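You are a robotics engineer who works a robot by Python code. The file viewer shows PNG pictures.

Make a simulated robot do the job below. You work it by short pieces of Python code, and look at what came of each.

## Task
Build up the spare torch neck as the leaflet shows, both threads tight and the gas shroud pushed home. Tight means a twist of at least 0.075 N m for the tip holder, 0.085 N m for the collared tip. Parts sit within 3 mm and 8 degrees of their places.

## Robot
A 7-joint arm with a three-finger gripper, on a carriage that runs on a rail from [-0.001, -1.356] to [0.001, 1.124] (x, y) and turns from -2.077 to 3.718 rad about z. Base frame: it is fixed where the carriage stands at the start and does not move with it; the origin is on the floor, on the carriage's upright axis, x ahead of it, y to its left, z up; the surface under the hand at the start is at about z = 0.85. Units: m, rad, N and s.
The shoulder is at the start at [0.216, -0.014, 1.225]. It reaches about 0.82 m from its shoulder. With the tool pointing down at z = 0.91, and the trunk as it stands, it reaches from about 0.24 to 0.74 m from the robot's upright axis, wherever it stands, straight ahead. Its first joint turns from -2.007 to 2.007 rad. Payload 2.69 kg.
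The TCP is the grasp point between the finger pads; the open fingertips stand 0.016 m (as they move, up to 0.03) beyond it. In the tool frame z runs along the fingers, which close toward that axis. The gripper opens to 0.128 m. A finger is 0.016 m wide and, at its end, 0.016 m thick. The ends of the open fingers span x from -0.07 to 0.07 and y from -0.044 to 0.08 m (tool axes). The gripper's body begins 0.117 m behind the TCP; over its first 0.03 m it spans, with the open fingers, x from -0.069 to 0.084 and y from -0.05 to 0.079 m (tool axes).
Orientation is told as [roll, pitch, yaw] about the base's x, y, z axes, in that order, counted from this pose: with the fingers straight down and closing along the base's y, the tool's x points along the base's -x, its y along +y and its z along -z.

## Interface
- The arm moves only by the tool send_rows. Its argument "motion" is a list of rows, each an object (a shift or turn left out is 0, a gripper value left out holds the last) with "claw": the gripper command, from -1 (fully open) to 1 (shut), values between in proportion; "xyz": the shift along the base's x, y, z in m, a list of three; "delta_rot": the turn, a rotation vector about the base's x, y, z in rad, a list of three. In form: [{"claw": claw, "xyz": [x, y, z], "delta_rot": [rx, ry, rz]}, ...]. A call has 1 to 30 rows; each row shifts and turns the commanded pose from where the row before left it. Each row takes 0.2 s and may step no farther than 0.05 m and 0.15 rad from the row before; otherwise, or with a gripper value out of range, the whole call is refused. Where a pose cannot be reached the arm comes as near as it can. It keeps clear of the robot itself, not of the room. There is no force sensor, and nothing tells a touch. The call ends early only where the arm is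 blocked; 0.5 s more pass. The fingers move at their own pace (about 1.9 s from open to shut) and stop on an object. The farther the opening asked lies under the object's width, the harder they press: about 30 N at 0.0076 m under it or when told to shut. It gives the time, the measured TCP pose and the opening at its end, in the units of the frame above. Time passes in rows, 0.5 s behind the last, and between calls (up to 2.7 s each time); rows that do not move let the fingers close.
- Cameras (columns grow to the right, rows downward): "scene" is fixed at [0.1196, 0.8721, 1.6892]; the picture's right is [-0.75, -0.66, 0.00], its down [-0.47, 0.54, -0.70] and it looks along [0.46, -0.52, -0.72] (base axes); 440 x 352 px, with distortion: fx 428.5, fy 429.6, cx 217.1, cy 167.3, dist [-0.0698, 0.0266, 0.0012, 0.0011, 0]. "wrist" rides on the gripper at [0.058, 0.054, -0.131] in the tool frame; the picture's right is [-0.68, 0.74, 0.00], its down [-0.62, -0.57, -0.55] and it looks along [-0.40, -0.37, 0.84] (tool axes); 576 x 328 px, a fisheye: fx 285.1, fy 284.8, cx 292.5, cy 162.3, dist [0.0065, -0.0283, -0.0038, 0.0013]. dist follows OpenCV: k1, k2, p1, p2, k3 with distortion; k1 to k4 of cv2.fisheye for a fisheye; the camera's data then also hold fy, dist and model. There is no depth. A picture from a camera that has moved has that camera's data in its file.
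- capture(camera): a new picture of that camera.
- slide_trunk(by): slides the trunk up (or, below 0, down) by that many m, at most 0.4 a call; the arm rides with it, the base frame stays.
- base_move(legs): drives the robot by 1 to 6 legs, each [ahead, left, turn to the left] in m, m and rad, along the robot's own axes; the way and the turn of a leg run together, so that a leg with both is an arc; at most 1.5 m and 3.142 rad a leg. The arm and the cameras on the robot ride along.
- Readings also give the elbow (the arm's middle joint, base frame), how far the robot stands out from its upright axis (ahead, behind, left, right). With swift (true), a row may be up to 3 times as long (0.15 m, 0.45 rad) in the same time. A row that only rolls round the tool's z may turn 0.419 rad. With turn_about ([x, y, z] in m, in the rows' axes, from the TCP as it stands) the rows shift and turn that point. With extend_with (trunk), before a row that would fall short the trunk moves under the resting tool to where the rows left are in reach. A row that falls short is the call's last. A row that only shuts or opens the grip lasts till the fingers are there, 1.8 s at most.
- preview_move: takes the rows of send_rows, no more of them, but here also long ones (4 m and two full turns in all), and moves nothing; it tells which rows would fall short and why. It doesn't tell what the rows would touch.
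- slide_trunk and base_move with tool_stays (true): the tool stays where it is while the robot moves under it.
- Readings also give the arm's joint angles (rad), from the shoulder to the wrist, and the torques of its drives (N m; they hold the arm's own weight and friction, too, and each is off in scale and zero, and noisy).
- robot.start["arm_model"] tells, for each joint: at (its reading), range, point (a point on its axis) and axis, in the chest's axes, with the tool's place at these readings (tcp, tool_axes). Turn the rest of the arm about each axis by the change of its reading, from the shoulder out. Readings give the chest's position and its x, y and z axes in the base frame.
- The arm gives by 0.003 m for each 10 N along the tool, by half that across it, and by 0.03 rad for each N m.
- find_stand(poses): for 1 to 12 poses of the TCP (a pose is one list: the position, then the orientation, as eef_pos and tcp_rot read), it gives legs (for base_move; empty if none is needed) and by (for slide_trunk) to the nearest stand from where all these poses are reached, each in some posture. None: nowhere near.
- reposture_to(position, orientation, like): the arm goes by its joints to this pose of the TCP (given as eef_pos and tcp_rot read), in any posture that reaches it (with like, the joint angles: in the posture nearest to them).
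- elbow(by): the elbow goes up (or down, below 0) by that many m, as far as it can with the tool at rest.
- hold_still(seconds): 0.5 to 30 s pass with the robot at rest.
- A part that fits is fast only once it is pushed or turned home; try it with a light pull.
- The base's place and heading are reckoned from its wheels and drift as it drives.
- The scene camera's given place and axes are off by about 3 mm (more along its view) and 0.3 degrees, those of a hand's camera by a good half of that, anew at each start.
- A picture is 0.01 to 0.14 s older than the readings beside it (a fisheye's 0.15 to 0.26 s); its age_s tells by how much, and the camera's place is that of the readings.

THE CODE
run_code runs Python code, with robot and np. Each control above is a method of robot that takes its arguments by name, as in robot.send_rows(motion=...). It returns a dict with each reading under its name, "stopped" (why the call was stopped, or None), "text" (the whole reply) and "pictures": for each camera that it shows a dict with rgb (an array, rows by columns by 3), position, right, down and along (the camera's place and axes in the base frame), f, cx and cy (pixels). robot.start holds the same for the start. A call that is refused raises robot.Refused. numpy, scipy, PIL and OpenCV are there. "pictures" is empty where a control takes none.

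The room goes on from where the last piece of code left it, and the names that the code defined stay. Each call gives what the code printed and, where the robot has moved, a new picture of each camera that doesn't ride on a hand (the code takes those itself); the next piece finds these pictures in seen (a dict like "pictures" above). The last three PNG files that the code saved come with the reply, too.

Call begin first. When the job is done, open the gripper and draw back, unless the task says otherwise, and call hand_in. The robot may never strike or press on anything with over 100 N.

Request:
begin()

```text
The code runs in /workdir/runs/start0.
time_s: 0.0
eef_pos: [0.5058, 0.1012, 1.2362]
tcp_rot: [0.0, 0.0, -0.001]
opening: 0.1282
joint angles: [0.091, -0.471, 0.14, 1.616, -0.499, 1.66, -0.119]
joint torques: [-0.44, -0.03, -9.44, -5.48, -0.01, -0.02, -0.05]
elbow: [0.288, 0.0124, 1.524]
trunk travel left (down, up): [-0.862, 0.128]
robot x, y, heading: [0.0005, -0.0004, 0.002]
stands out: [0.585, 0.219, 1.334, 1.567]
chest position: [0.0001, -0.0002, 1.2452]
chest axes: [[1.0, 0.0, 0.0], [0.0, 1.0, 0.0], [0.0, 0.0, 1.0]]
at 0 s; pictures: scene
```

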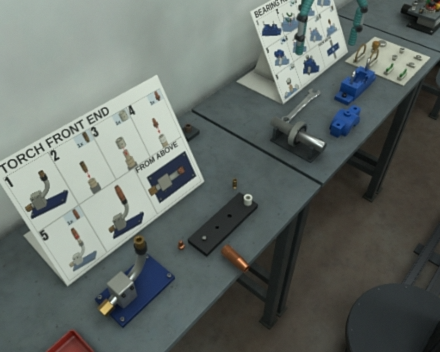

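```python
import numpy as np, cv2
from PIL import Image
print({k:(v if k not in('pictures',) else list(v)) for k,v in robot.start.items()})
s=robot.start['pictures']['scene']
print({k:v for k,v in s.items() if k!='rgb'})
Image.fromarray(s['rgb']).resize((1320,1056),Image.LANCZOS).save('scene.png')
w=robot.capture(camera='wrist')
print(w['text'])
p=w['pictures']['wrist']
print({k:v for k,v in p.items() if k!='rgb'})
Image.fromarray(p['rgb']).resize((1152,656),Image.LANCZOS).save('wrist.png')
```

```text
{'stopped': None, 'text': 'time_s: 0.0\neef_pos: [0.5058, 0.1012, 1.2362]\ntcp_rot: [0.0, 0.0, -0.001]\nopening: 0.1282\njoint angles: [0.091, -0.471, 0.14, 1.616, -0.499, 1.66, -0.119]\njoint torques: [-0.44, -0.03, -9.44, -5.48, -0.01, -0.02, -0.05]\nelbow: [0.288, 0.0124, 1.524]\ntrunk travel left (down, up): [-0.862, 0.128]\nrobot x, y, heading: [0.0005, -0.0004, 0.002]\nstands out: [0.585, 0.219, 1.334, 1.567]\nchest position: [0.0001, -0.0002, 1.2452]\nchest axes: [[1.0, 0.0, 0.0], [0.0, 1.0, 0.0], [0.0, 0.0, 1.0]]', 'time_s': 0.0, 'eef_pos': [0.5058, 0.1012, 1.2362], 'tcp_rot': [0.0, 0.0, -0.001], 'opening': 0.1282, 'joint angles': [0.091, -0.471, 0.14, 1.616, -0.499, 1.66, -0.119], 'joint torques': [-0.44, -0.03, -9.44, -5.48, -0.01, -0.02, -0.05], 'elbow': [0.288, 0.0124, 1.524], 'trunk travel left (down, up)': [-0.862, 0.128], 'robot x, y, heading': [0.0005, -0.0004, 0.002], 'stands out': [0.585, 0.219, 1.334, 1.567], 'chest position': [0.0001, -0.0002, 1.2452], 'chest axes': [[1.0, 0.0, 0.0], [0.0, 1.0, 0.0], [0.0, 0.0, 1.0]], 'pictures': ['scene', 'wrist'], 'arm_model': {'at': [0.09006, -0.47054, 0.14015, 1.61548, -0.50004, 1.65928, -0.11938], 'range': [[-1.95477, 1.95477], [-2.35619, 2.35619], [-0.31416, 2.70526], [0.03491, 2.56563], [-2.86234, 2.86234], [-2.86234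, 2.86234], [-3.00197, 3.00197]], 'point': [[0.06, 0.0, -0.1], [0.2164, -0.0141, -0.02], [0.2164, -0.0141, 0.0], [0.2859, 0.0137, 0.2795], [0.36, 0.0433, 0.3003], [0.5046, 0.1012, 0.2712], [0.5046, 0.1012, 0.2012]], 'axis': [[0.0, 0.0, -1.0], [0.0, 0.0, -1.0], [-0.3714, 0.9285, 0.0], [-0.3714, 0.9285, 0.0], [0.9127, 0.3651, -0.1837], [0.1034, 0.8598, -0.5], [0.0001, 0.0002, -1.0]], 'slides': [False, False, False, False, False, False, False], 'tcp': [0.5046, 0.1013, -0.0088], 'tool_axes': [[-1.0, 0.0003, -0.0001], [0.0003, 1.0, 0.0002], [0.0001, 0.0002, -1.0]]}}
{'position': array([0.1196, 0.8721, 1.6892]), 'right': array([-0.7492, -0.6623,  0.    ]), 'down': array([-0.4739,  0.5361, -0.6985]), 'along': array([ 0.4627, -0.5234, -0.7156]), 'f': 428.5, 'cx': 217.1, 'cy': 167.3, 'fy': 429.6, 'dist': array([-0.0698,  0.0266,  0.0012,  0.0011,  0.    ]), 'model': 'radial', 'age_s': 0.03}
taken
{'position': array([0.4468, 0.154 , 1.3676]), 'right': array([6.769e-01, 7.361e-01, 1.000e-04]), 'down': array([ 0.6159, -0.5664,  0.5476]), 'along': array([ 0.4031, -0.3706, -0.8367]), 'f': 285.1, 'cx': 292.5, 'cy': 162.3, 'fy': 284.8, 'dist': array([ 0.0065, -0.0283, -0.0038,  0.0013]), 'model': 'fisheye', 'age_s': 0.24}
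at 0 s; pictures: scene.png, wrist.png
```

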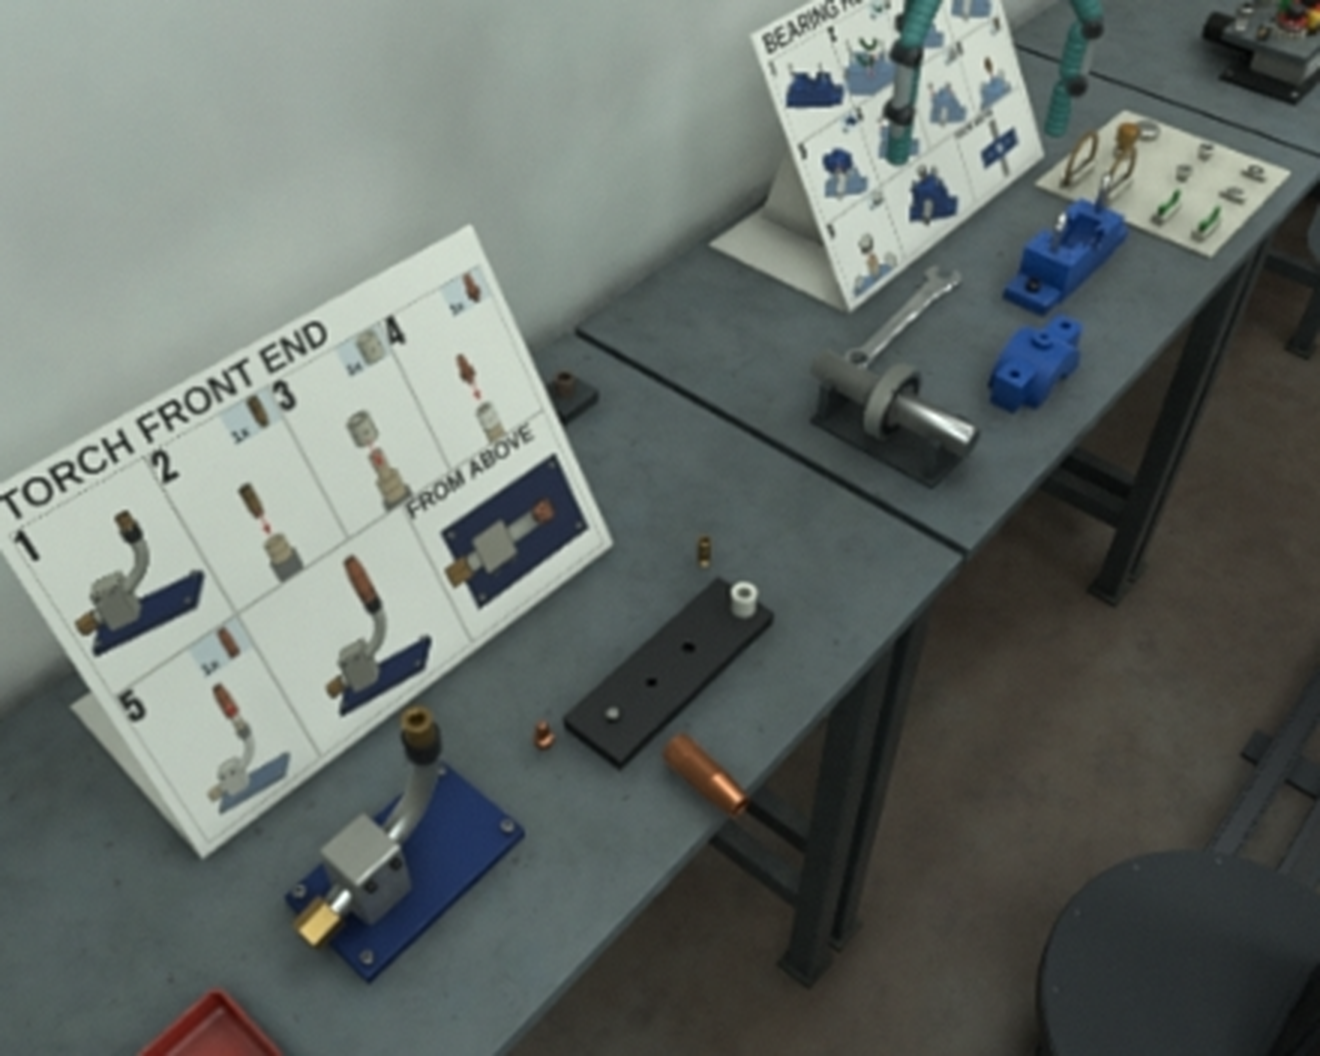

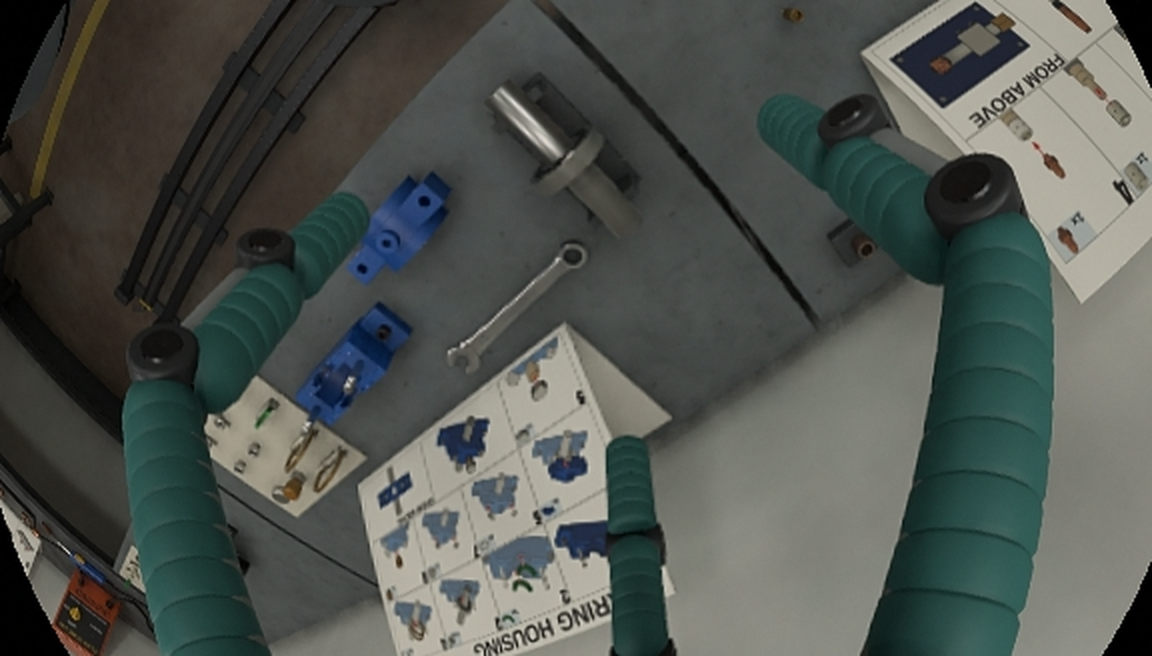

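```python
from scipy.spatial.transform import Rotation as Rot
def Kof(p): return np.array([[p['f'],0,p['cx']],[0,p.get('fy',p['f']),p['cy']],[0,0,1.]])
def Rof(p):
    R=np.array([p['right'],p['down'],p['along']],float).T
    u,_,vt=np.linalg.svd(R); return u@vt
def ray(p,u,v):
    pt=np.array([[[u,v]]],float)
    if p['model']=='fisheye': n=cv2.fisheye.undistortPoints(pt,Kof(p),np.array(p['dist'],float))[0,0]
    else: n=cv2.undistortPoints(pt,Kof(p),np.array(p['dist'],float))[0,0]
    d=Rof(p)@np.array([n[0],n[1],1.]); return np.array(p['position'],float),d/np.linalg.norm(d)
def onz(p,u,v,z):
    o,d=ray(p,u,v); return o+d*(z-o[2])/d[2]
def proj(p,P):
    P=np.atleast_2d(np.array(P,float)); c=(P-np.array(p['position']))@Rof(p)
    if p['model']=='fisheye':
        r=np.hypot(c[:,0],c[:,1]); th=np.arctan2(r,c[:,2]); k=p['dist']
        td=th*(1+k[0]*th**2+k[1]*th**4+k[2]*th**6+k[3]*th**8); s=td/np.maximum(r,1e-12)
        return np.c_[p['f']*c[:,0]*s+p['cx'],p['fy']*c[:,1]*s+p['cy']]
    return cv2.projectPoints(c,np.zeros(3),np.zeros(3),Kof(p),np.array(p['dist'],float))[0][:,0]
def tri(obs):
    A=np.zeros((3,3));b=np.zeros(3)
    for p,u,v in obs:
        o,d=ray(p,u,v);M=np.eye(3)-np.outer(d,d);A+=M;b+=M@o
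    X=np.linalg.solve(A,b)
    return X,[np.round(proj(p,X)[0]-[u,v],1) for p,u,v in obs]
np.set_printoptions(precision=4,suppress=True,linewidth=150)
S0=s
for n,(u,v,z) in dict(holder=(705,562,.85),ins=(744,610,.86),tip=(543,742,.85),shroudA=(678,748,.86),shroudB=(740,805,.86),neck=(417,718,1.0),base1=(372,980,.85),base2=(524,835,.85),base3=(287,905,.85),lf1=(203,857,.85),lf2=(612,545,.85),edge1=(965,555,.85),edge2=(500,1050,.85),rack1=(620,768,.85),rack2=(773,618,.85),rack3=(565,725,.85),other=(565,385,.86)).items():
    print(n,onz(s,(u+.5)/3-.5,(v+.5)/3-.5,z))
def crop(p,u0,v0,u1,v1,k,name):
    im=Image.fromarray(p['rgb']).crop((u0,v0,u1,v1)); im=im.resize((im.width*k,im.height*k),Image.BICUBIC); im.save(name)
crop(s,0,70,210,290,5,'a.png')
crop(s,80,165,280,335,6,'b.png')
```

```text
holder [0.5801 0.2817 0.85  ]
ins [0.516  0.3083 0.86  ]
tip [0.5548 0.5076 0.85  ]
shroudA [0.4688 0.4476 0.86  ]
shroudB [0.4023 0.455  0.86  ]
neck [0.5509 0.614  1.    ]
base1 [0.5067 0.7206 0.85  ]
base2 [0.5083 0.5743 0.85  ]
base3 [0.5937 0.7254 0.85  ]
lf1 [0.6696 0.7434 0.85  ]
lf2 [0.6545 0.3208 0.85  ]
edge1 [0.4136 0.1238 0.85  ]
edge2 [0.4081 0.6956 0.85  ]
rack1 [0.4944 0.4854 0.85  ]
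rack2 [0.4971 0.2921 0.85  ]
rack3 [0.553 0.485 0.85 ]
other [0.8285 0.2009 0.86  ]
at 0 s; pictures: a.png, b.png
```

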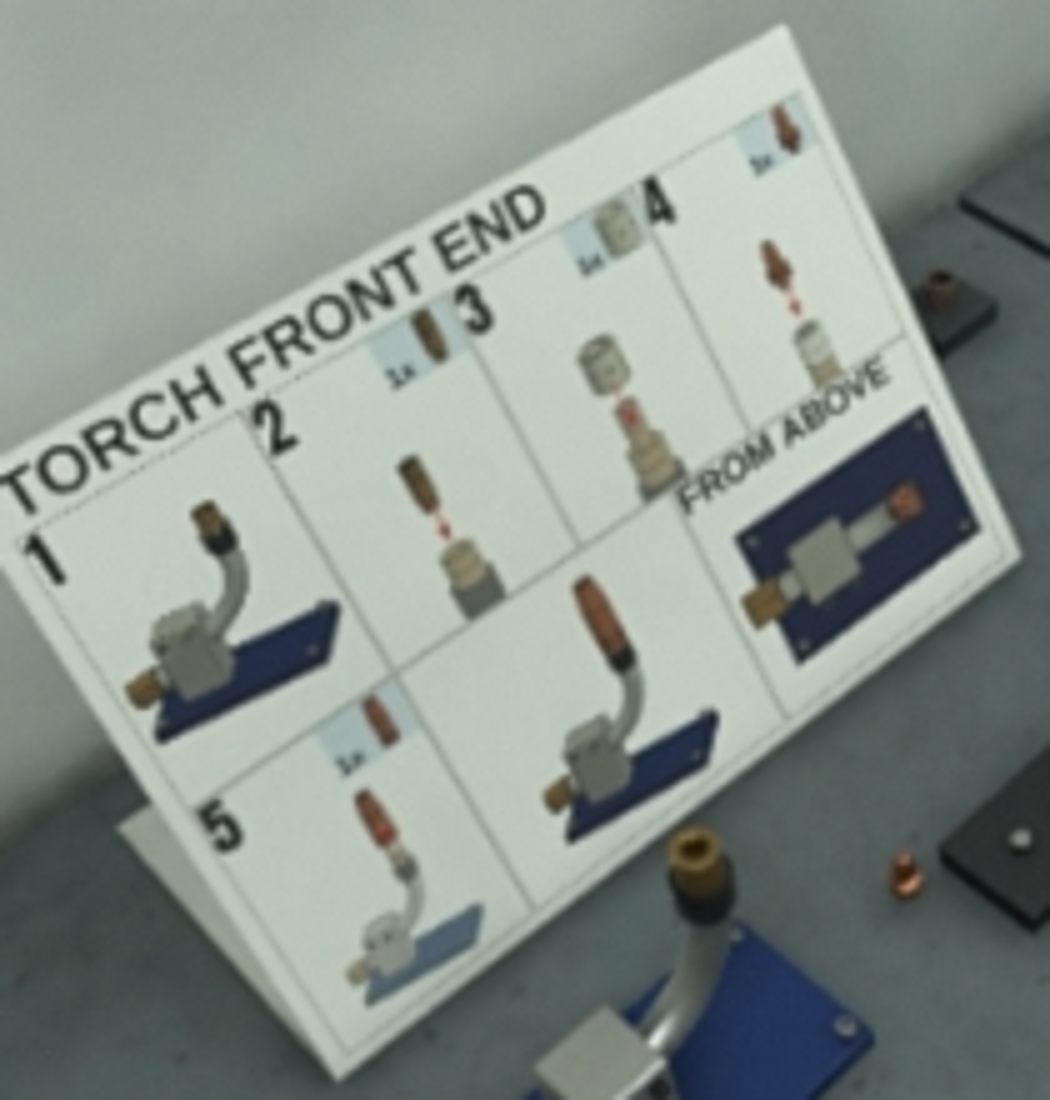

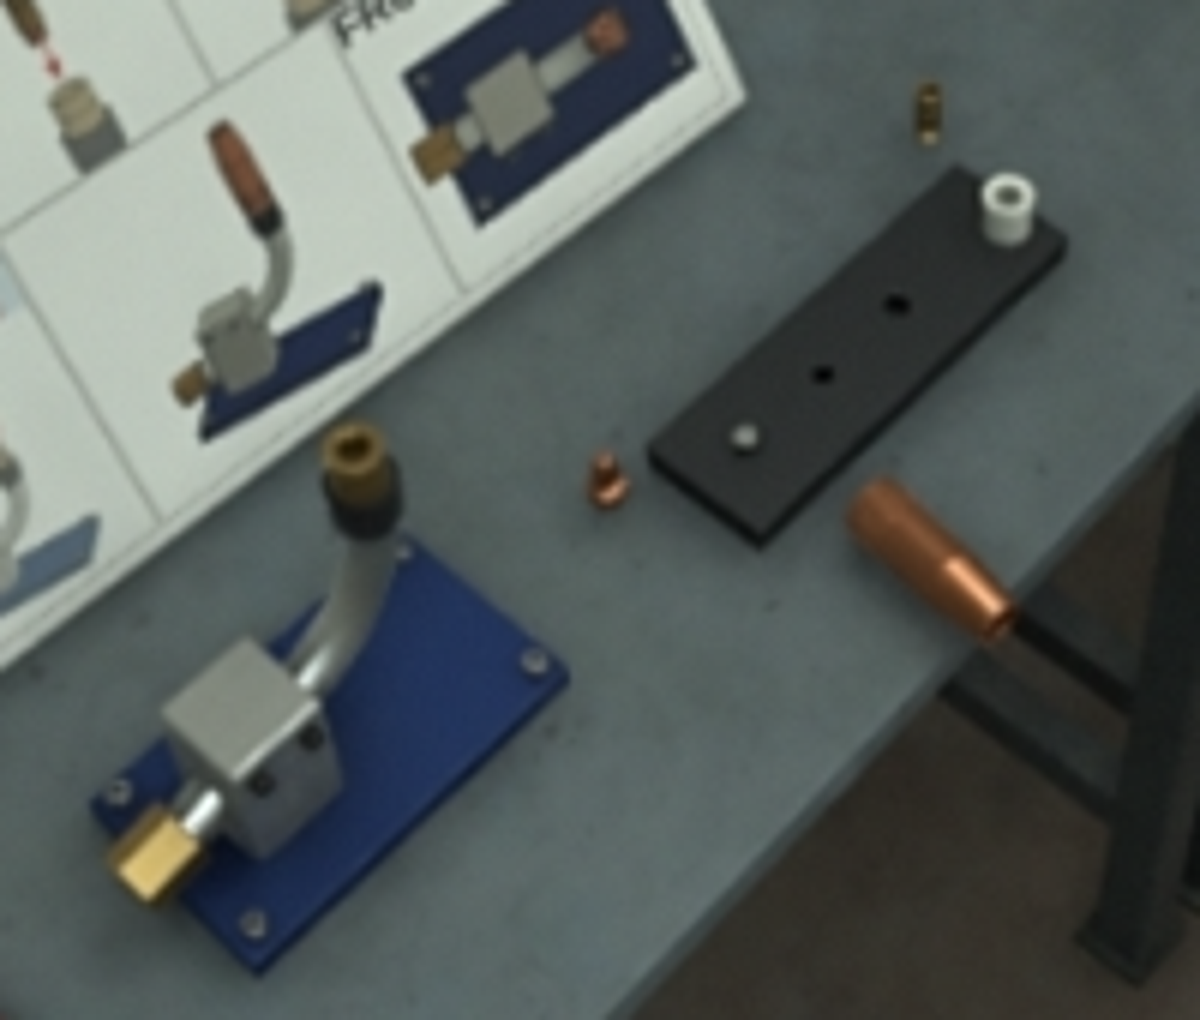

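```python
r=robot.base_move(legs=[[0,0.42,0]])
print(r['text'])
def cap(name=None,k=2,cam='wrist'):
    p=robot.capture(camera=cam)['pictures'][cam]
    if name: Image.fromarray(p['rgb']).resize((p['rgb'].shape[1]*k,p['rgb'].shape[0]*k),Image.BICUBIC).save(name)
    return p
p=cap('w.png')
print(list(r.keys()))
```

```text
time_s: 2.7
eef_pos: [0.5051, 0.5206, 1.2364]
tcp_rot: [0.002, 0.0, -0.001]
opening: 0.1282
joint angles: [0.091, -0.471, 0.14, 1.616, -0.501, 1.66, -0.119]
joint torques: [-0.65, -0.22, -9.54, -5.23, 0.12, -0.07, -0.08]
elbow: [0.2865, 0.436, 1.5247]
trunk travel left (down, up): [-0.862, 0.128]
robot x, y, heading: [0.0027, 0.4205, 0.003]
stands out: [0.585, 0.218, 0.914, 1.987]
chest position: [0.0014, 0.4187, 1.2446]
chest axes: [[1.0, 0.0014, -0.0002], [-0.0014, 1.0, 0.0012], [0.0002, -0.0012, 1.0]]
['stopped', 'text', 'time_s', 'eef_pos', 'tcp_rot', 'opening', 'joint angles', 'joint torques', 'elbow', 'trunk travel left (down, up)', 'robot x, y, heading', 'stands out', 'chest position', 'chest axes', 'pictures']
at 3 s; pictures: scene, w.png
```

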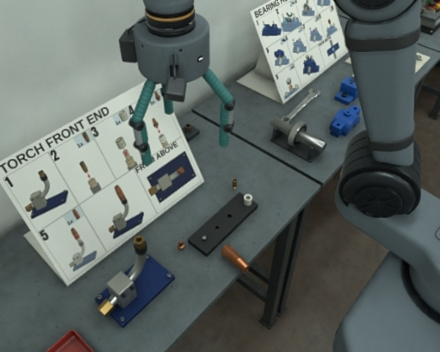

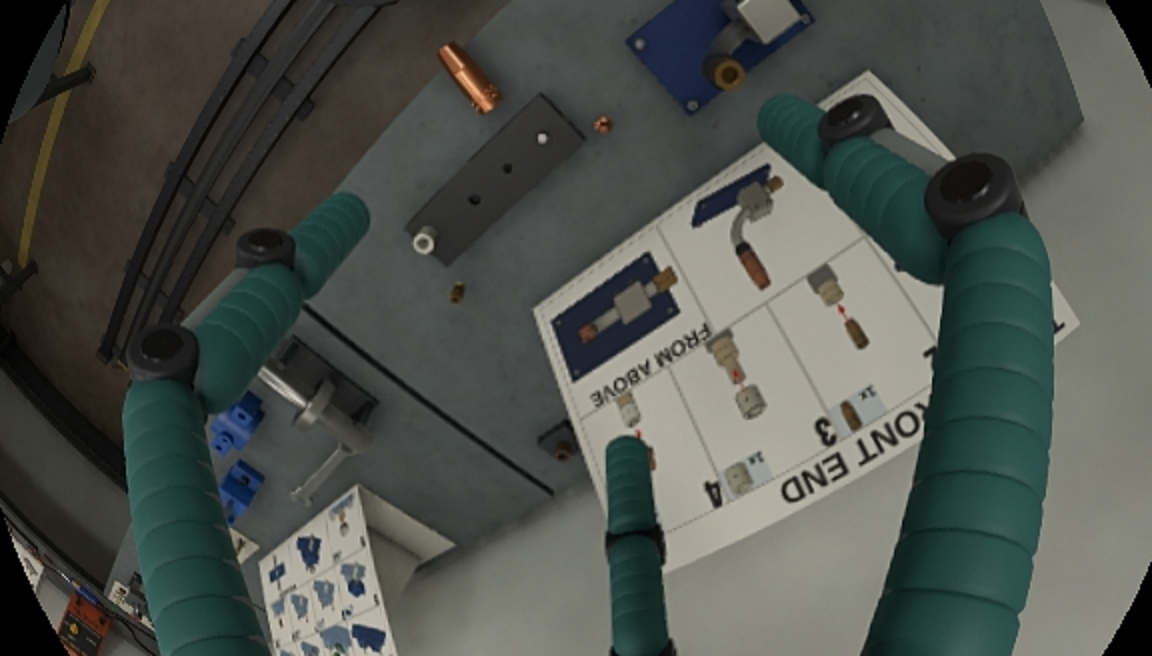

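```python
R0=np.diag([-1.,1,-1])
def RPY(r,p,y): return Rot.from_euler('xyz',[r,p,y]).as_matrix()@R0
def rpy(R): return Rot.from_matrix(R@R0.T).as_euler('xyz')
st={'last':r,'P':np.array(r['eef_pos']),'R':RPY(*r['tcp_rot']),'claw':-1.}
def meas(): 
    r=st['last']; return np.array(r['eef_pos']),RPY(*r['tcp_rot'])
def show(r=None):
    r=r or st['last']; print('t',r['time_s'],'pos',r['eef_pos'],'rot',r['tcp_rot'],'open',r['opening'],'stopped',r['stopped'],'\n  q',r['joint angles'],'tau',r['joint torques'])
def mkrows(P0,Ra,P1,Rb,step=0.03,rstep=0.12,claw=None):
    d=np.array(P1)-P0; rv=Rot.from_matrix(Rb@Ra.T).as_rotvec()
    n=max(1,int(np.ceil(max(np.linalg.norm(d)/step,np.linalg.norm(rv)/rstep)-1e-9)))
    rows=[{'xyz':(d/n).tolist(),'delta_rot':(rv/n).tolist()} for i in range(n)]
    if claw is not None:
        for x in rows: x['claw']=float(claw)
    return rows
def send(rows,**kw):
    for i in range(0,len(rows),30):
        ch=rows[i:i+30]
        r=robot.send_rows(motion=ch,**kw); st['last']=r
        if r['stopped']:
            print('STOPPED',r['text']); st['P'],st['R']=meas(); raise RuntimeError('stopped')
        for x in ch:
            st['P']=st['P']+np.array(x.get('xyz',[0,0,0])); st['R']=Rot.from_rotvec(x.get('delta_rot',[0,0,0])).as_matrix()@st['R']
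            if 'claw' in x: st['claw']=x['claw']
    return r
def move(P=None,R=None,step=0.03,rstep=0.12,claw=None,quiet=False,settle=1):
    P=st['P'] if P is None else np.array(P,float); R=st['R'] if R is None else R
    rows=mkrows(st['P'],st['R'],P,R,step,rstep,claw)+[{'xyz':[0,0,0]}]*settle
    r=send(rows)
    if not quiet: show(r)
    return r
def prev(P,R):
    print(robot.preview_move(motion=mkrows(st['P'],st['R'],np.array(P,float),R,0.2,0.5))['text'])
prev([0.56,0.5,1.15],RPY(0,0,0.75))
move([0.56,0.52,1.15],RPY(0,0,0.75))
p=cap()
Image.fromarray(p['rgb'][::-1,::-1]).resize((1728,984),Image.BICUBIC).save('w.png')
print(st['last']['text'])
```

```text
every row is in reach
t 4.7 pos [0.56, 0.5219, 1.1508] rot [-0.003, -0.003, 0.753] open 0.1282 stopped None 
  q [0.187, -0.545, 0.387, 1.623, -0.374, 1.33, -0.766] tau [-0.93, 0.26, -11.9, -5.6, -0.05, 0.03, 0.01]
time_s: 4.7
eef_pos: [0.56, 0.5219, 1.1508]
tcp_rot: [-0.003, -0.003, 0.753]
opening: 0.1282
joint angles: [0.187, -0.545, 0.387, 1.623, -0.374, 1.33, -0.766]
joint torques: [-0.93, 0.26, -11.9, -5.6, -0.05, 0.03, 0.01]
elbow: [0.347, 0.4399, 1.4991]
joints allow a turn about the tool's z of: [4.014, -2.269]
trunk travel left (down, up): [-0.862, 0.128]
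robot x, y, heading: [0.0012, 0.4201, 0.006]
stands out: [0.646, 0.219, 0.913, 1.987]
chest position: [0.0007, 0.4213, 1.2455]
chest axes: [[1.0, 0.0015, 0.0], [-0.0015, 1.0, -0.0001], [0.0, 0.0001, 1.0]]
at 5 s; pictures: scene, w.png
```

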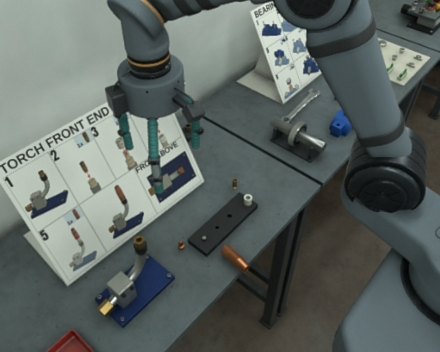

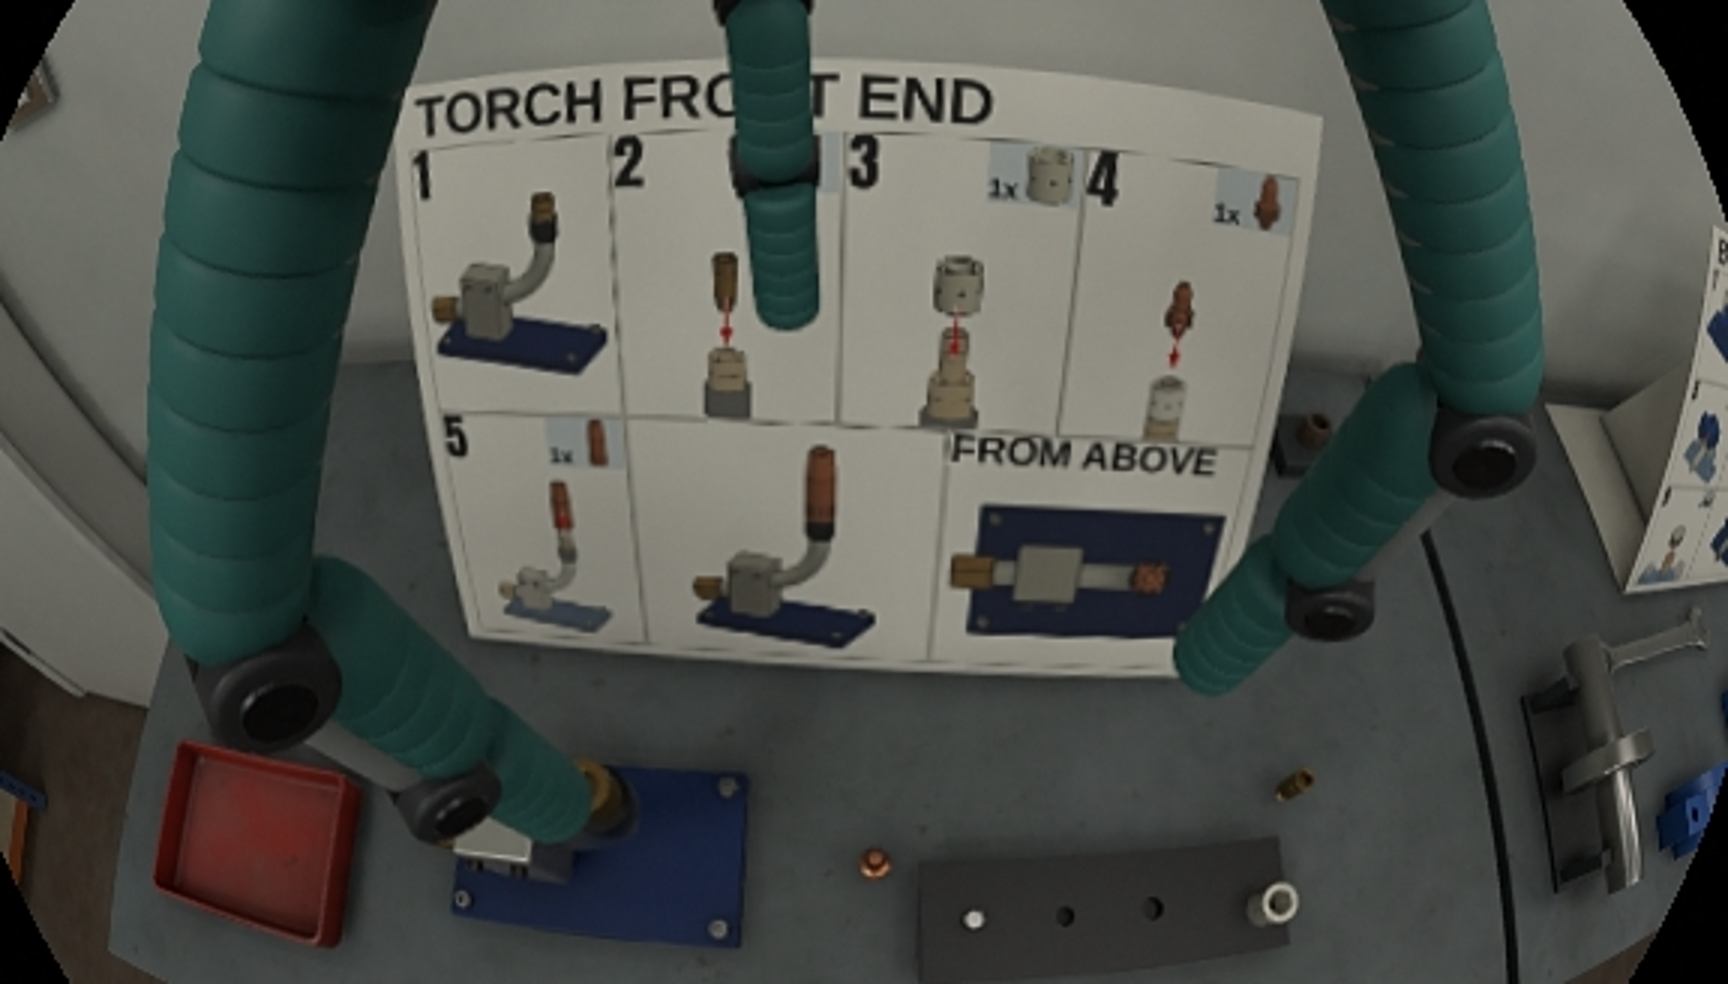

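```python
V=[p]
def cropf(p,u0,v0,u1,v1,k,name,flip=True):
    a=p['rgb'][v0:v1,u0:u1]
    if flip: a=a[::-1,::-1]
    Image.fromarray(a).resize((a.shape[1]*k,a.shape[0]*k),Image.BICUBIC).save(name)
for n,(u,v) in dict(tl=(395,85),tr=(1323,117),bl=(470,637)).items():
    print(n,576-(u+.5)/3-.5,328-(v+.5)/3-.5)
print(tri([(S0,471/3-.33,226/3-.33),(p,576-1323.5/3-.5,328-117.5/3-.5)]))
print(tri([(S0,203/3-.33,857/3-.33),(p,576-470.5/3-.5,328-637.5/3-.5)]))
move([0.62,0.47,1.13],RPY(0,0,0.75),claw=-1)
p=cap();V.append(p)
cropf(p,90,130,470,328,4,'w.png')
```

```text
tl 443.66666666666663 299.0
tr 134.33333333333331 288.3333333333333
bl 418.66666666666663 115.0
(array([0.8214, 0.2987, 1.0995]), [array([ 1. , -0.8]), array([ 2. , -0.1])])
(array([0.6637, 0.744 , 0.8559]), [array([0.7, 0.5]), array([0.3, 1. ])])
t 6.0 pos [0.619, 0.471, 1.1309] rot [-0.004, -0.001, 0.751] open 0.1282 stopped None 
  q [0.22, -0.424, 0.574, 1.389, -0.398, 1.391, -0.939] tau [-0.48, -0.33, -14.44, -5.2, -0.12, -0.1, 0.0]
at 6 s; pictures: scene, w.png
```

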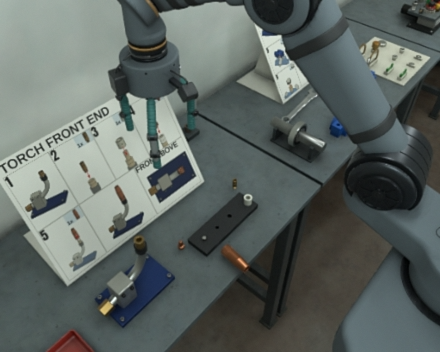

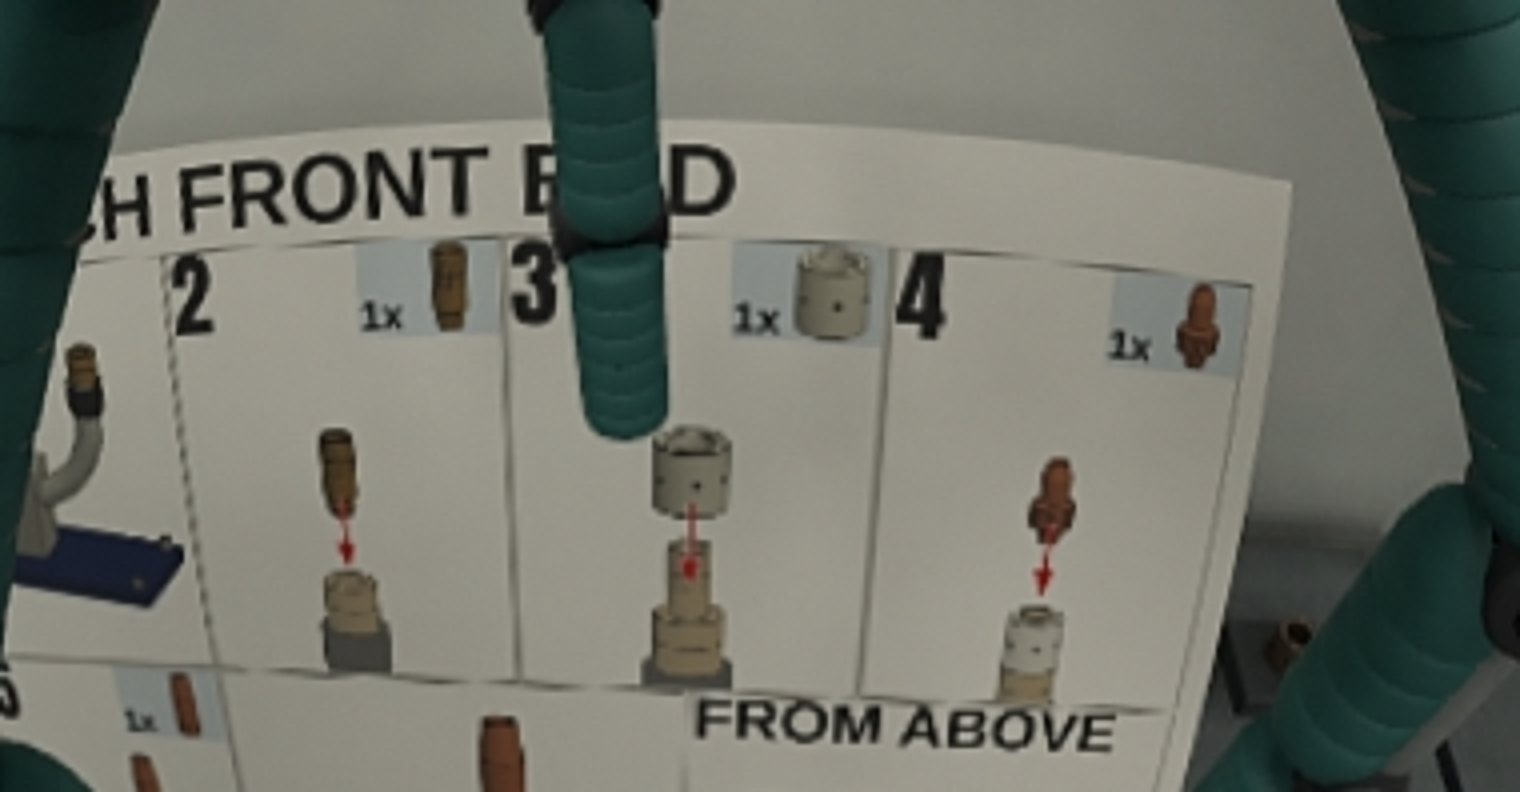

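```python
move([0.52,0.42,1.10],RPY(0,0,0.75))
ims=[]
G={}
for c in [-1,0,0.5,0.8,1]:
    r=send([{'claw':c}]); r=send([{'claw':c}]); print(c,r['opening'],r['time_s'])
    p=cap(); G[c]=p; ims.append(p['rgb'])
V.append(G[-1])
ps=cap(cam='scene')
Image.fromarray(np.vstack([np.hstack(ims[:2]),np.hstack(ims[2:4])])).resize((1728,984),Image.BICUBIC).save('a.png')
Image.fromarray(ims[4]).resize((1728,984),Image.BICUBIC).save('b.png')
cropf(ps,150,60,300,210,6,'c.png',False)
```

```text
t 7.5 pos [0.5202, 0.4214, 1.1002] rot [-0.004, -0.001, 0.751] open 0.1282 stopped None 
  q [0.384, -0.569, 0.309, 1.984, -0.267, 0.986, -0.824] tau [-0.9, 0.16, -10.32, -4.93, -0.11, 0.08, -0.06]
-1 0.1282 8.4
0 0.0642 9.9
0.5 0.0321 11.0
0.8 0.0126 12.1
1 0.0024 13.2
at 13 s; pictures: scene, a.png, b.png, c.png
```

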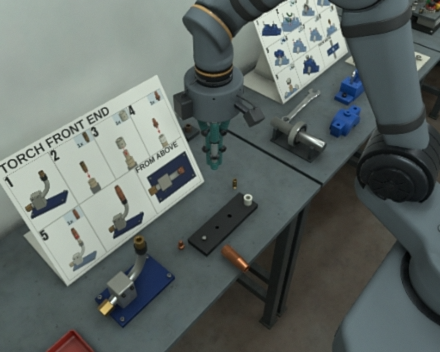

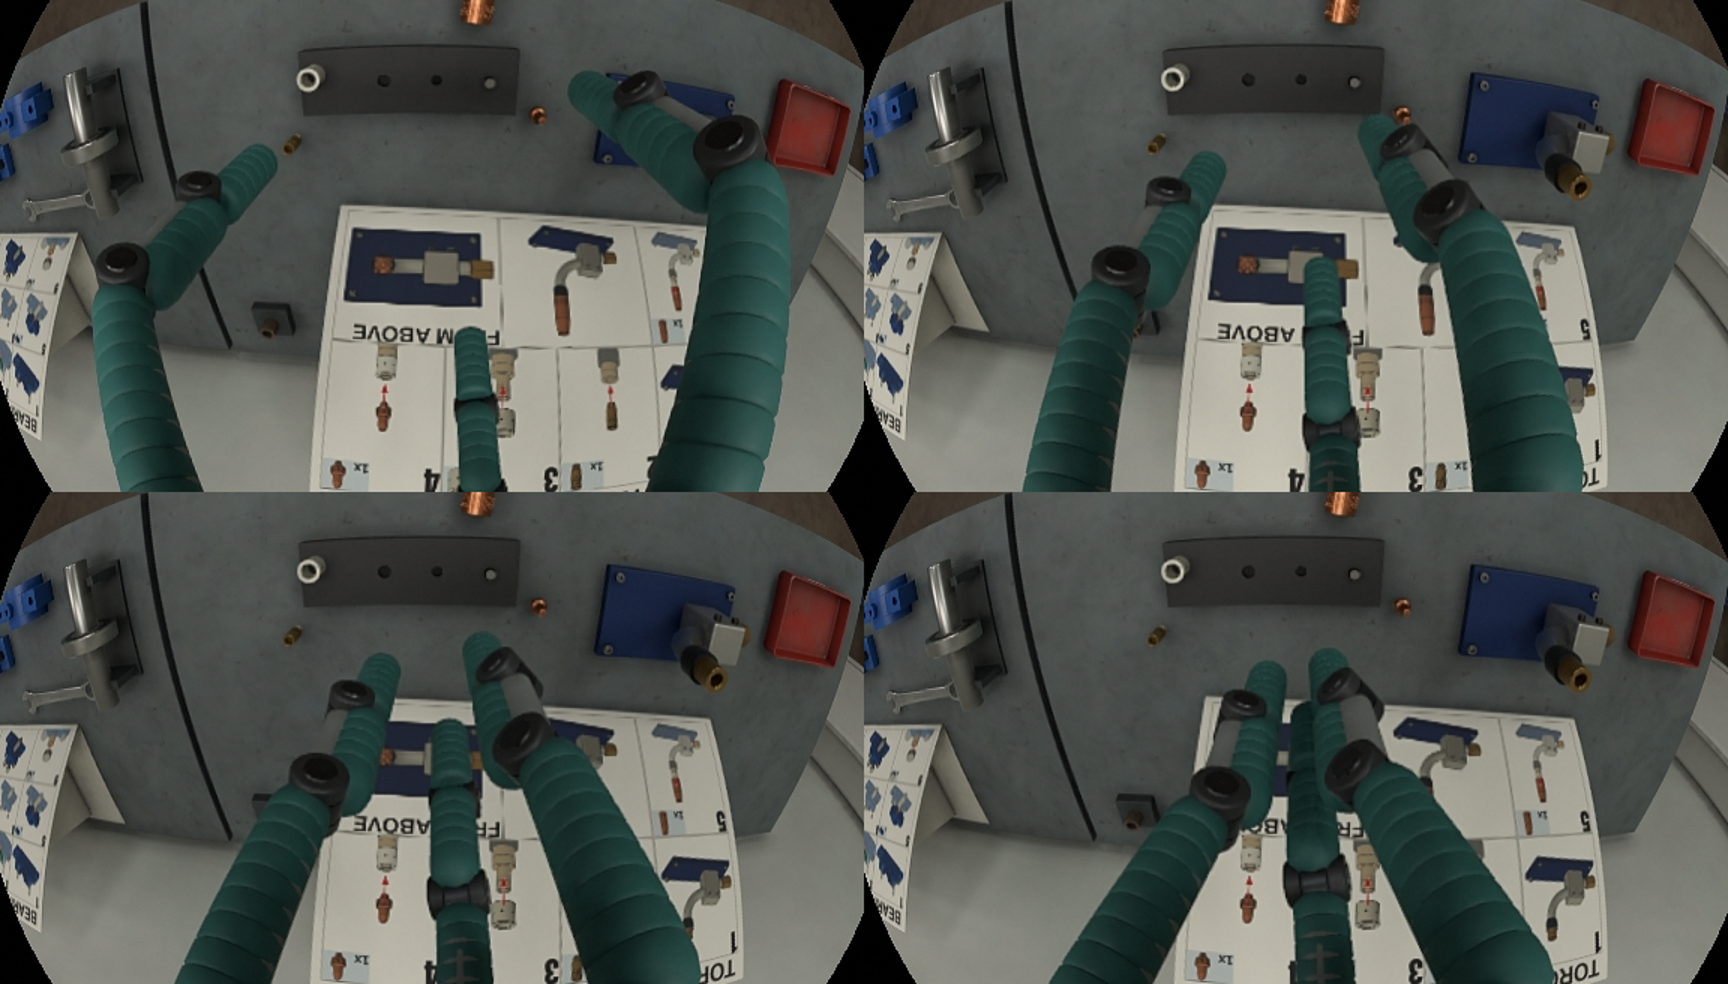

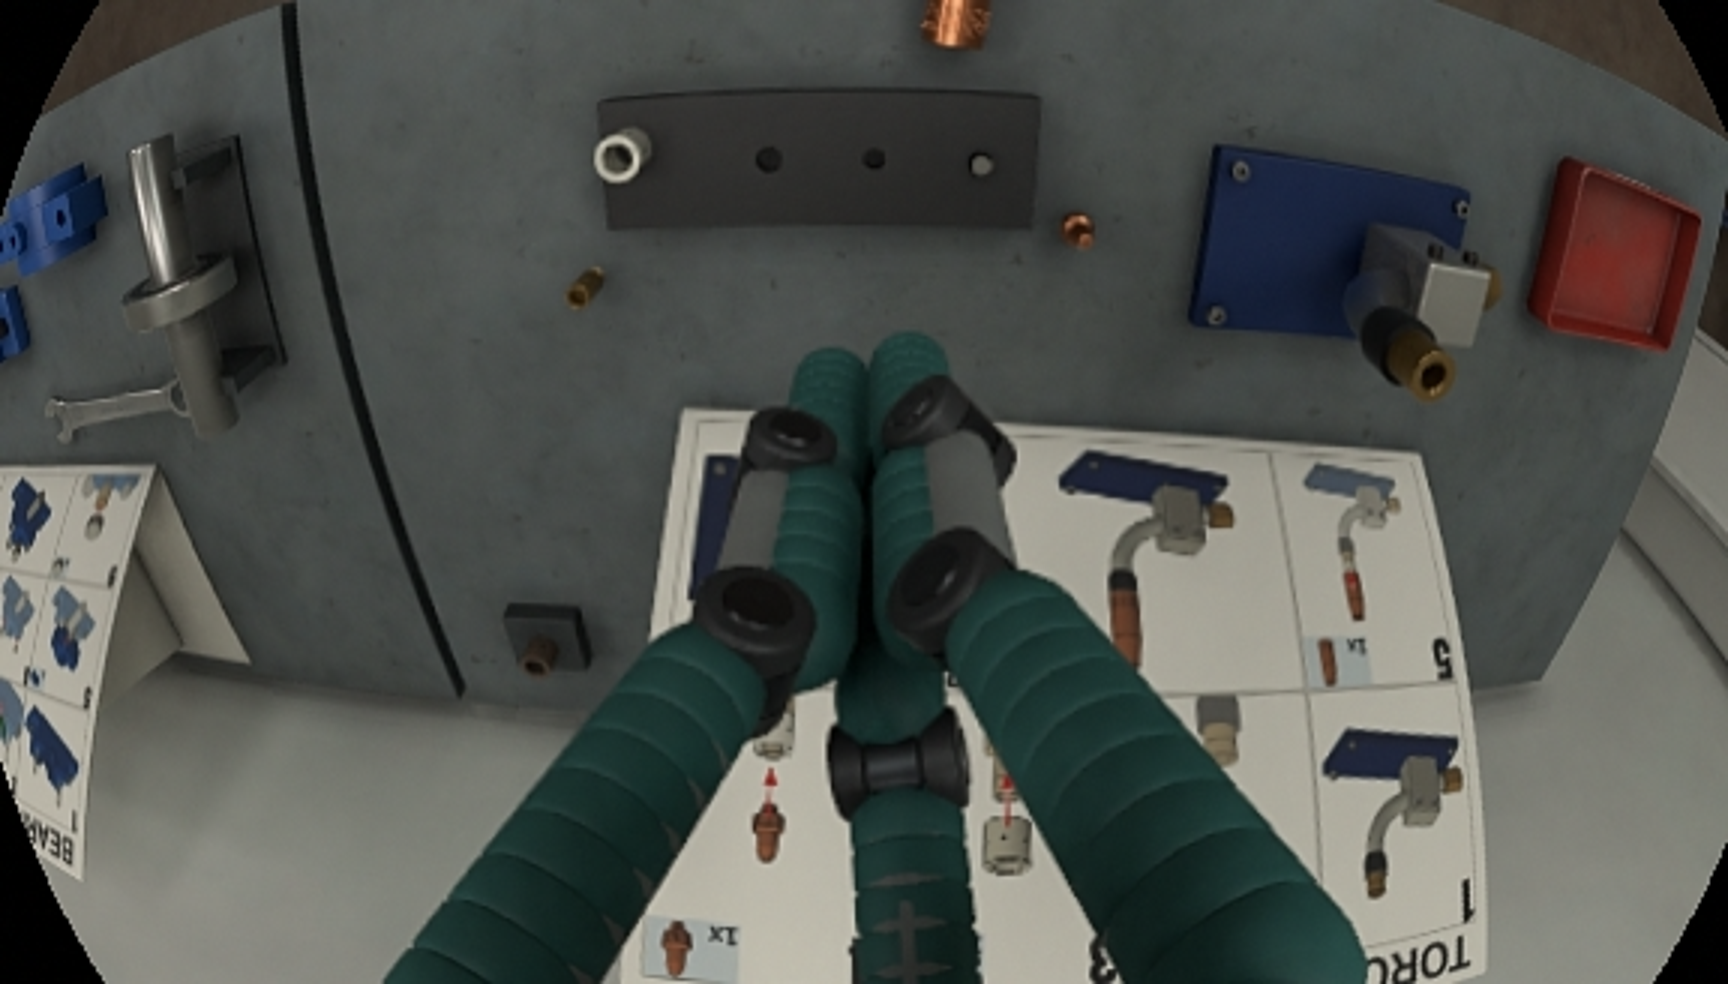

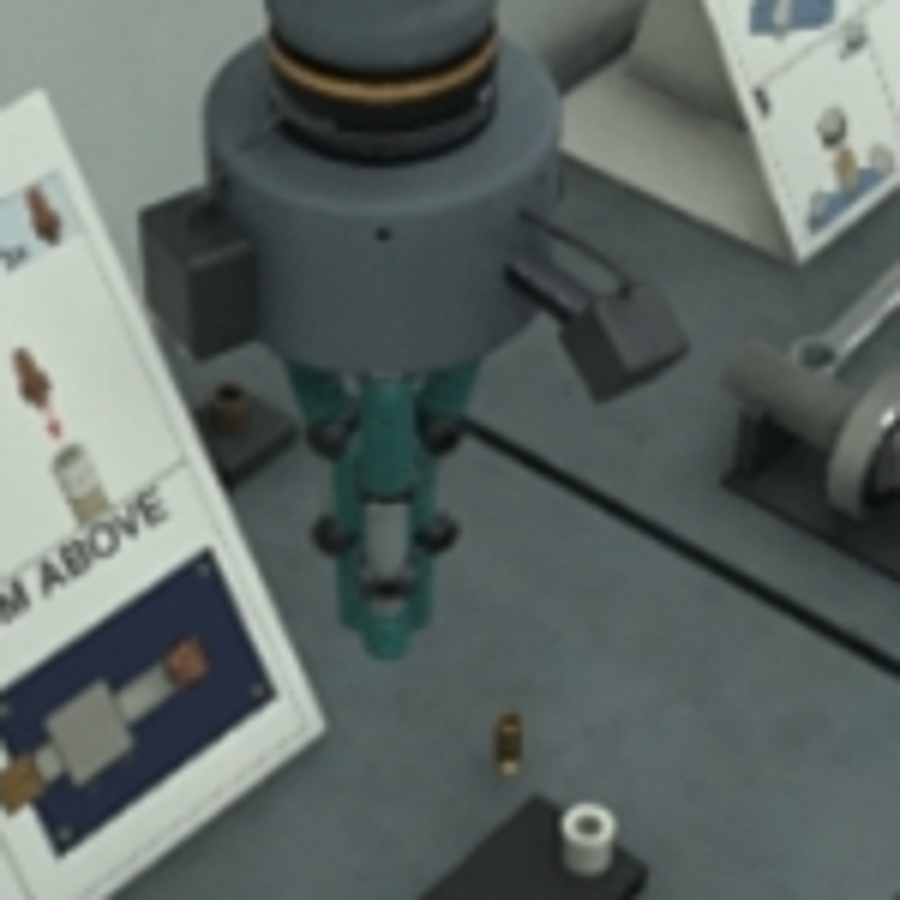

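```python
P,R=meas()
p=G[1]
camP=R.T@(p['position']-P); camR=R.T@Rof(p)
print(camP,'\n',camR.T)
def toolcam(p,cp=None,cr=None):
    q=dict(p); cp=camP if cp is None else cp; cr=camR if cr is None else cr
    q['position']=cp; q['right'],q['down'],q['along']=cr.T; return q
TC=toolcam(p)
def overlay(p,cam,ptsets,box,k,name=None,r=1):
    u0,v0,u1,v1=box
    im=np.array(Image.fromarray(p['rgb']).crop(box).resize(((u1-u0)*k,(v1-v0)*k),Image.BICUBIC))
    cols=[(255,0,0),(0,255,0),(255,255,0),(0,255,255),(255,0,255),(255,255,255)]
    for i,pts in enumerate(ptsets):
        for u,v in proj(cam,pts):
            cv2.circle(im,(int(round((u-u0+.5)*k-.5)),int(round((v-v0+.5)*k-.5))),r,cols[i%6],-1)
    if name: Image.fromarray(im).save(name)
    return im
def sphere_sil(cam,c,r,n=36):
    d=np.array(c)-cam['position']; D=np.linalg.norm(d); d/=D
    a=np.cross(d,[0.3,0.2,1]);a/=np.linalg.norm(a);b=np.cross(d,a)
    t=np.linspace(0,2*np.pi,n,endpoint=False)
    return np.array(c)-d*r*r/D+r*np.sqrt(1-r*r/D/D)*(np.outer(np.cos(t),a)+np.outer(np.sin(t),b))
ims=[]
for c,o in [(0.5,.0321),(0.8,.0126)]:
    sets=[]
    for z in [0.01,0.015,0.02]:
        sets.append(np.vstack([sphere_sil(TC,[(o/2+.008)*np.cos(a),(o/2+.008)*np.sin(a),z],.008) for a in np.radians([90,210,330])]))
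    ims.append(overlay(G[c],TC,sets,(230,80,350,200),7))
Image.fromarray(np.hstack(ims)).save('a.png')
```

```text
[ 0.059   0.0535 -0.1302] 
 [[-0.6779  0.7351 -0.0022]
 [-0.6131 -0.567  -0.5501]
 [-0.4056 -0.3715  0.8351]]
at 13 s; pictures: a.png
```

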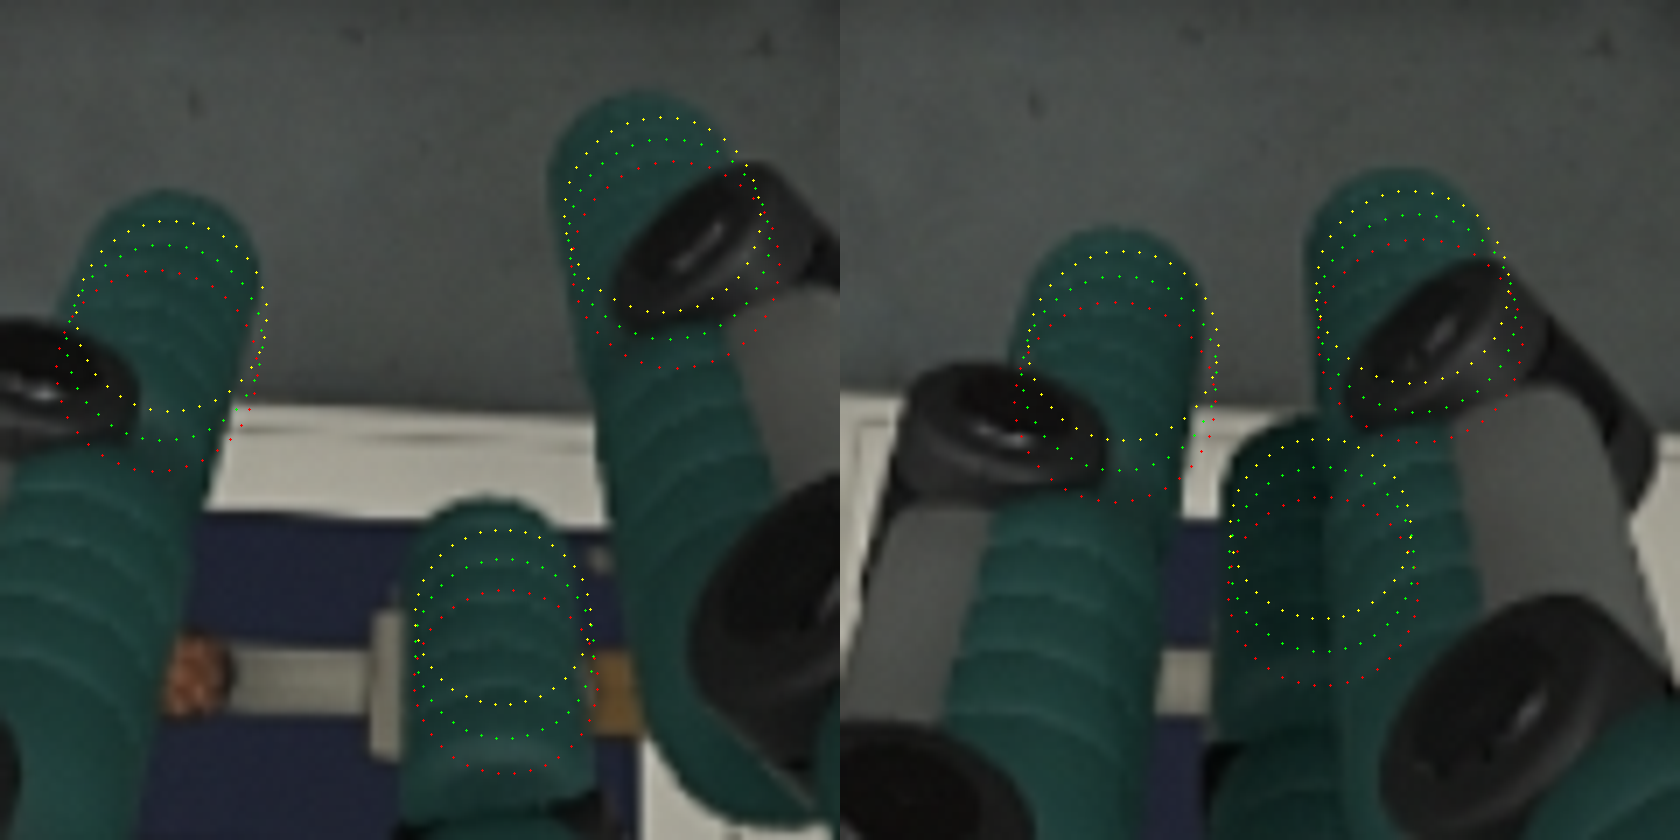

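```python
send([{'claw':-1}])
g=G[1]
def s3(u,v,k=3,u0=0,v0=0): return (u0+(u+.5)/k-.5,v0+(v+.5)/k-.5)
print('neck',tri([(S0,*s3(354,447,6,80,165)),(g,*s3(1432,375))]))
print('holder top',tri([(S0,*s3(929,91,6,80,165)),(g,*s3(579,297))]))
print('diff top',tri([(S0,*s3(1008,193,6,80,165)),(g,*s3(618,157))]))
print('tip top',tri([(S0,*s3(603,458,6,80,165)),(g,*s3(1085,241))]))
print('hole1',tri([(S0,*s3(897,303,6,80,165)),(g,*s3(768,159))]))
print('hole2',tri([(S0,*s3(823,374,6,80,165)),(g,*s3(874,158))]))
print('peg',tri([(S0,*s3(745,436,6,80,165)),(g,*s3(982,164))]))
views=[]
def view(tag,name=None,k=2):
    p=cap(name,k); r=st['last']
    p=dict(p); p['tag']=tag; p['eef']=np.array(r['eef_pos']); p['rot']=np.array(r['tcp_rot']); p['q']=np.array(r['joint angles']); p['cmdP']=st['P'].copy(); p['cmdR']=st['R'].copy(); p['open']=r['opening']; p['chest']=np.array(r['chest position']); p['chestR']=np.array(r['chest axes'])
    views.append(p); return p
for i in range(3):
    st['last']=robot.hold_still(seconds=0.5); p=view('still'); P,R=meas()
    print(P,st['last']['tcp_rot'],p['position'],p['along'],R.T@(p['position']-P), st['last']['joint angles'],st['last']['chest position'])
print(robot.capture(camera='wrist').keys())
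```

```text
neck (array([0.5487, 0.6139, 0.9987]), [array([1. , 0.9]), array([0.3, 2.4])])
holder top (array([0.5711, 0.2892, 0.8892]), [array([1.5, 0.4]), array([1.6, 2.4])])
diff top (array([0.5066, 0.3178, 0.8996]), [array([1.5, 0. ]), array([2. , 2.1])])
tip top (array([0.5482, 0.5094, 0.8799]), [array([1.3, 0.7]), array([0.7, 2.4])])
hole1 (array([0.5161, 0.3745, 0.8735]), [array([1.5, 0.3]), array([1.6, 2.5])])
hole2 (array([0.5169, 0.4187, 0.8699]), [array([1.5, 0.5]), array([1.3, 2.5])])
peg (array([0.5173, 0.4636, 0.8753]), [array([1.4, 0.6]), array([1.1, 2.5])])
[0.521  0.4197 1.1015] [-0.003, 0.002, 0.753] [0.4413 0.4188 1.2317] [ 0.5505  0.0033 -0.8348] [ 0.059   0.0535 -0.1302] [0.384, -0.569, 0.311, 1.983, -0.267, 0.988, -0.827] [0.0007, 0.4212, 1.2455]
[0.521  0.4197 1.1015] [-0.003, 0.002, 0.753] [0.4413 0.4188 1.2317] [ 0.5505  0.0033 -0.8348] [ 0.059   0.0535 -0.1302] [0.384, -0.569, 0.311, 1.983, -0.267, 0.988, -0.827] [0.0007, 0.4212, 1.2455]
[0.521  0.4197 1.1015] [-0.003, 0.002, 0.753] [0.4413 0.4188 1.2317] [ 0.5505  0.0033 -0.8348] [ 0.059   0.0535 -0.1302] [0.384, -0.569, 0.311, 1.983, -0.267, 0.988, -0.827] [0.0007, 0.4212, 1.2455]
dict_keys(['stopped', 'text', 'taken', 'pictures'])
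at 17 s; pictures: scene
```

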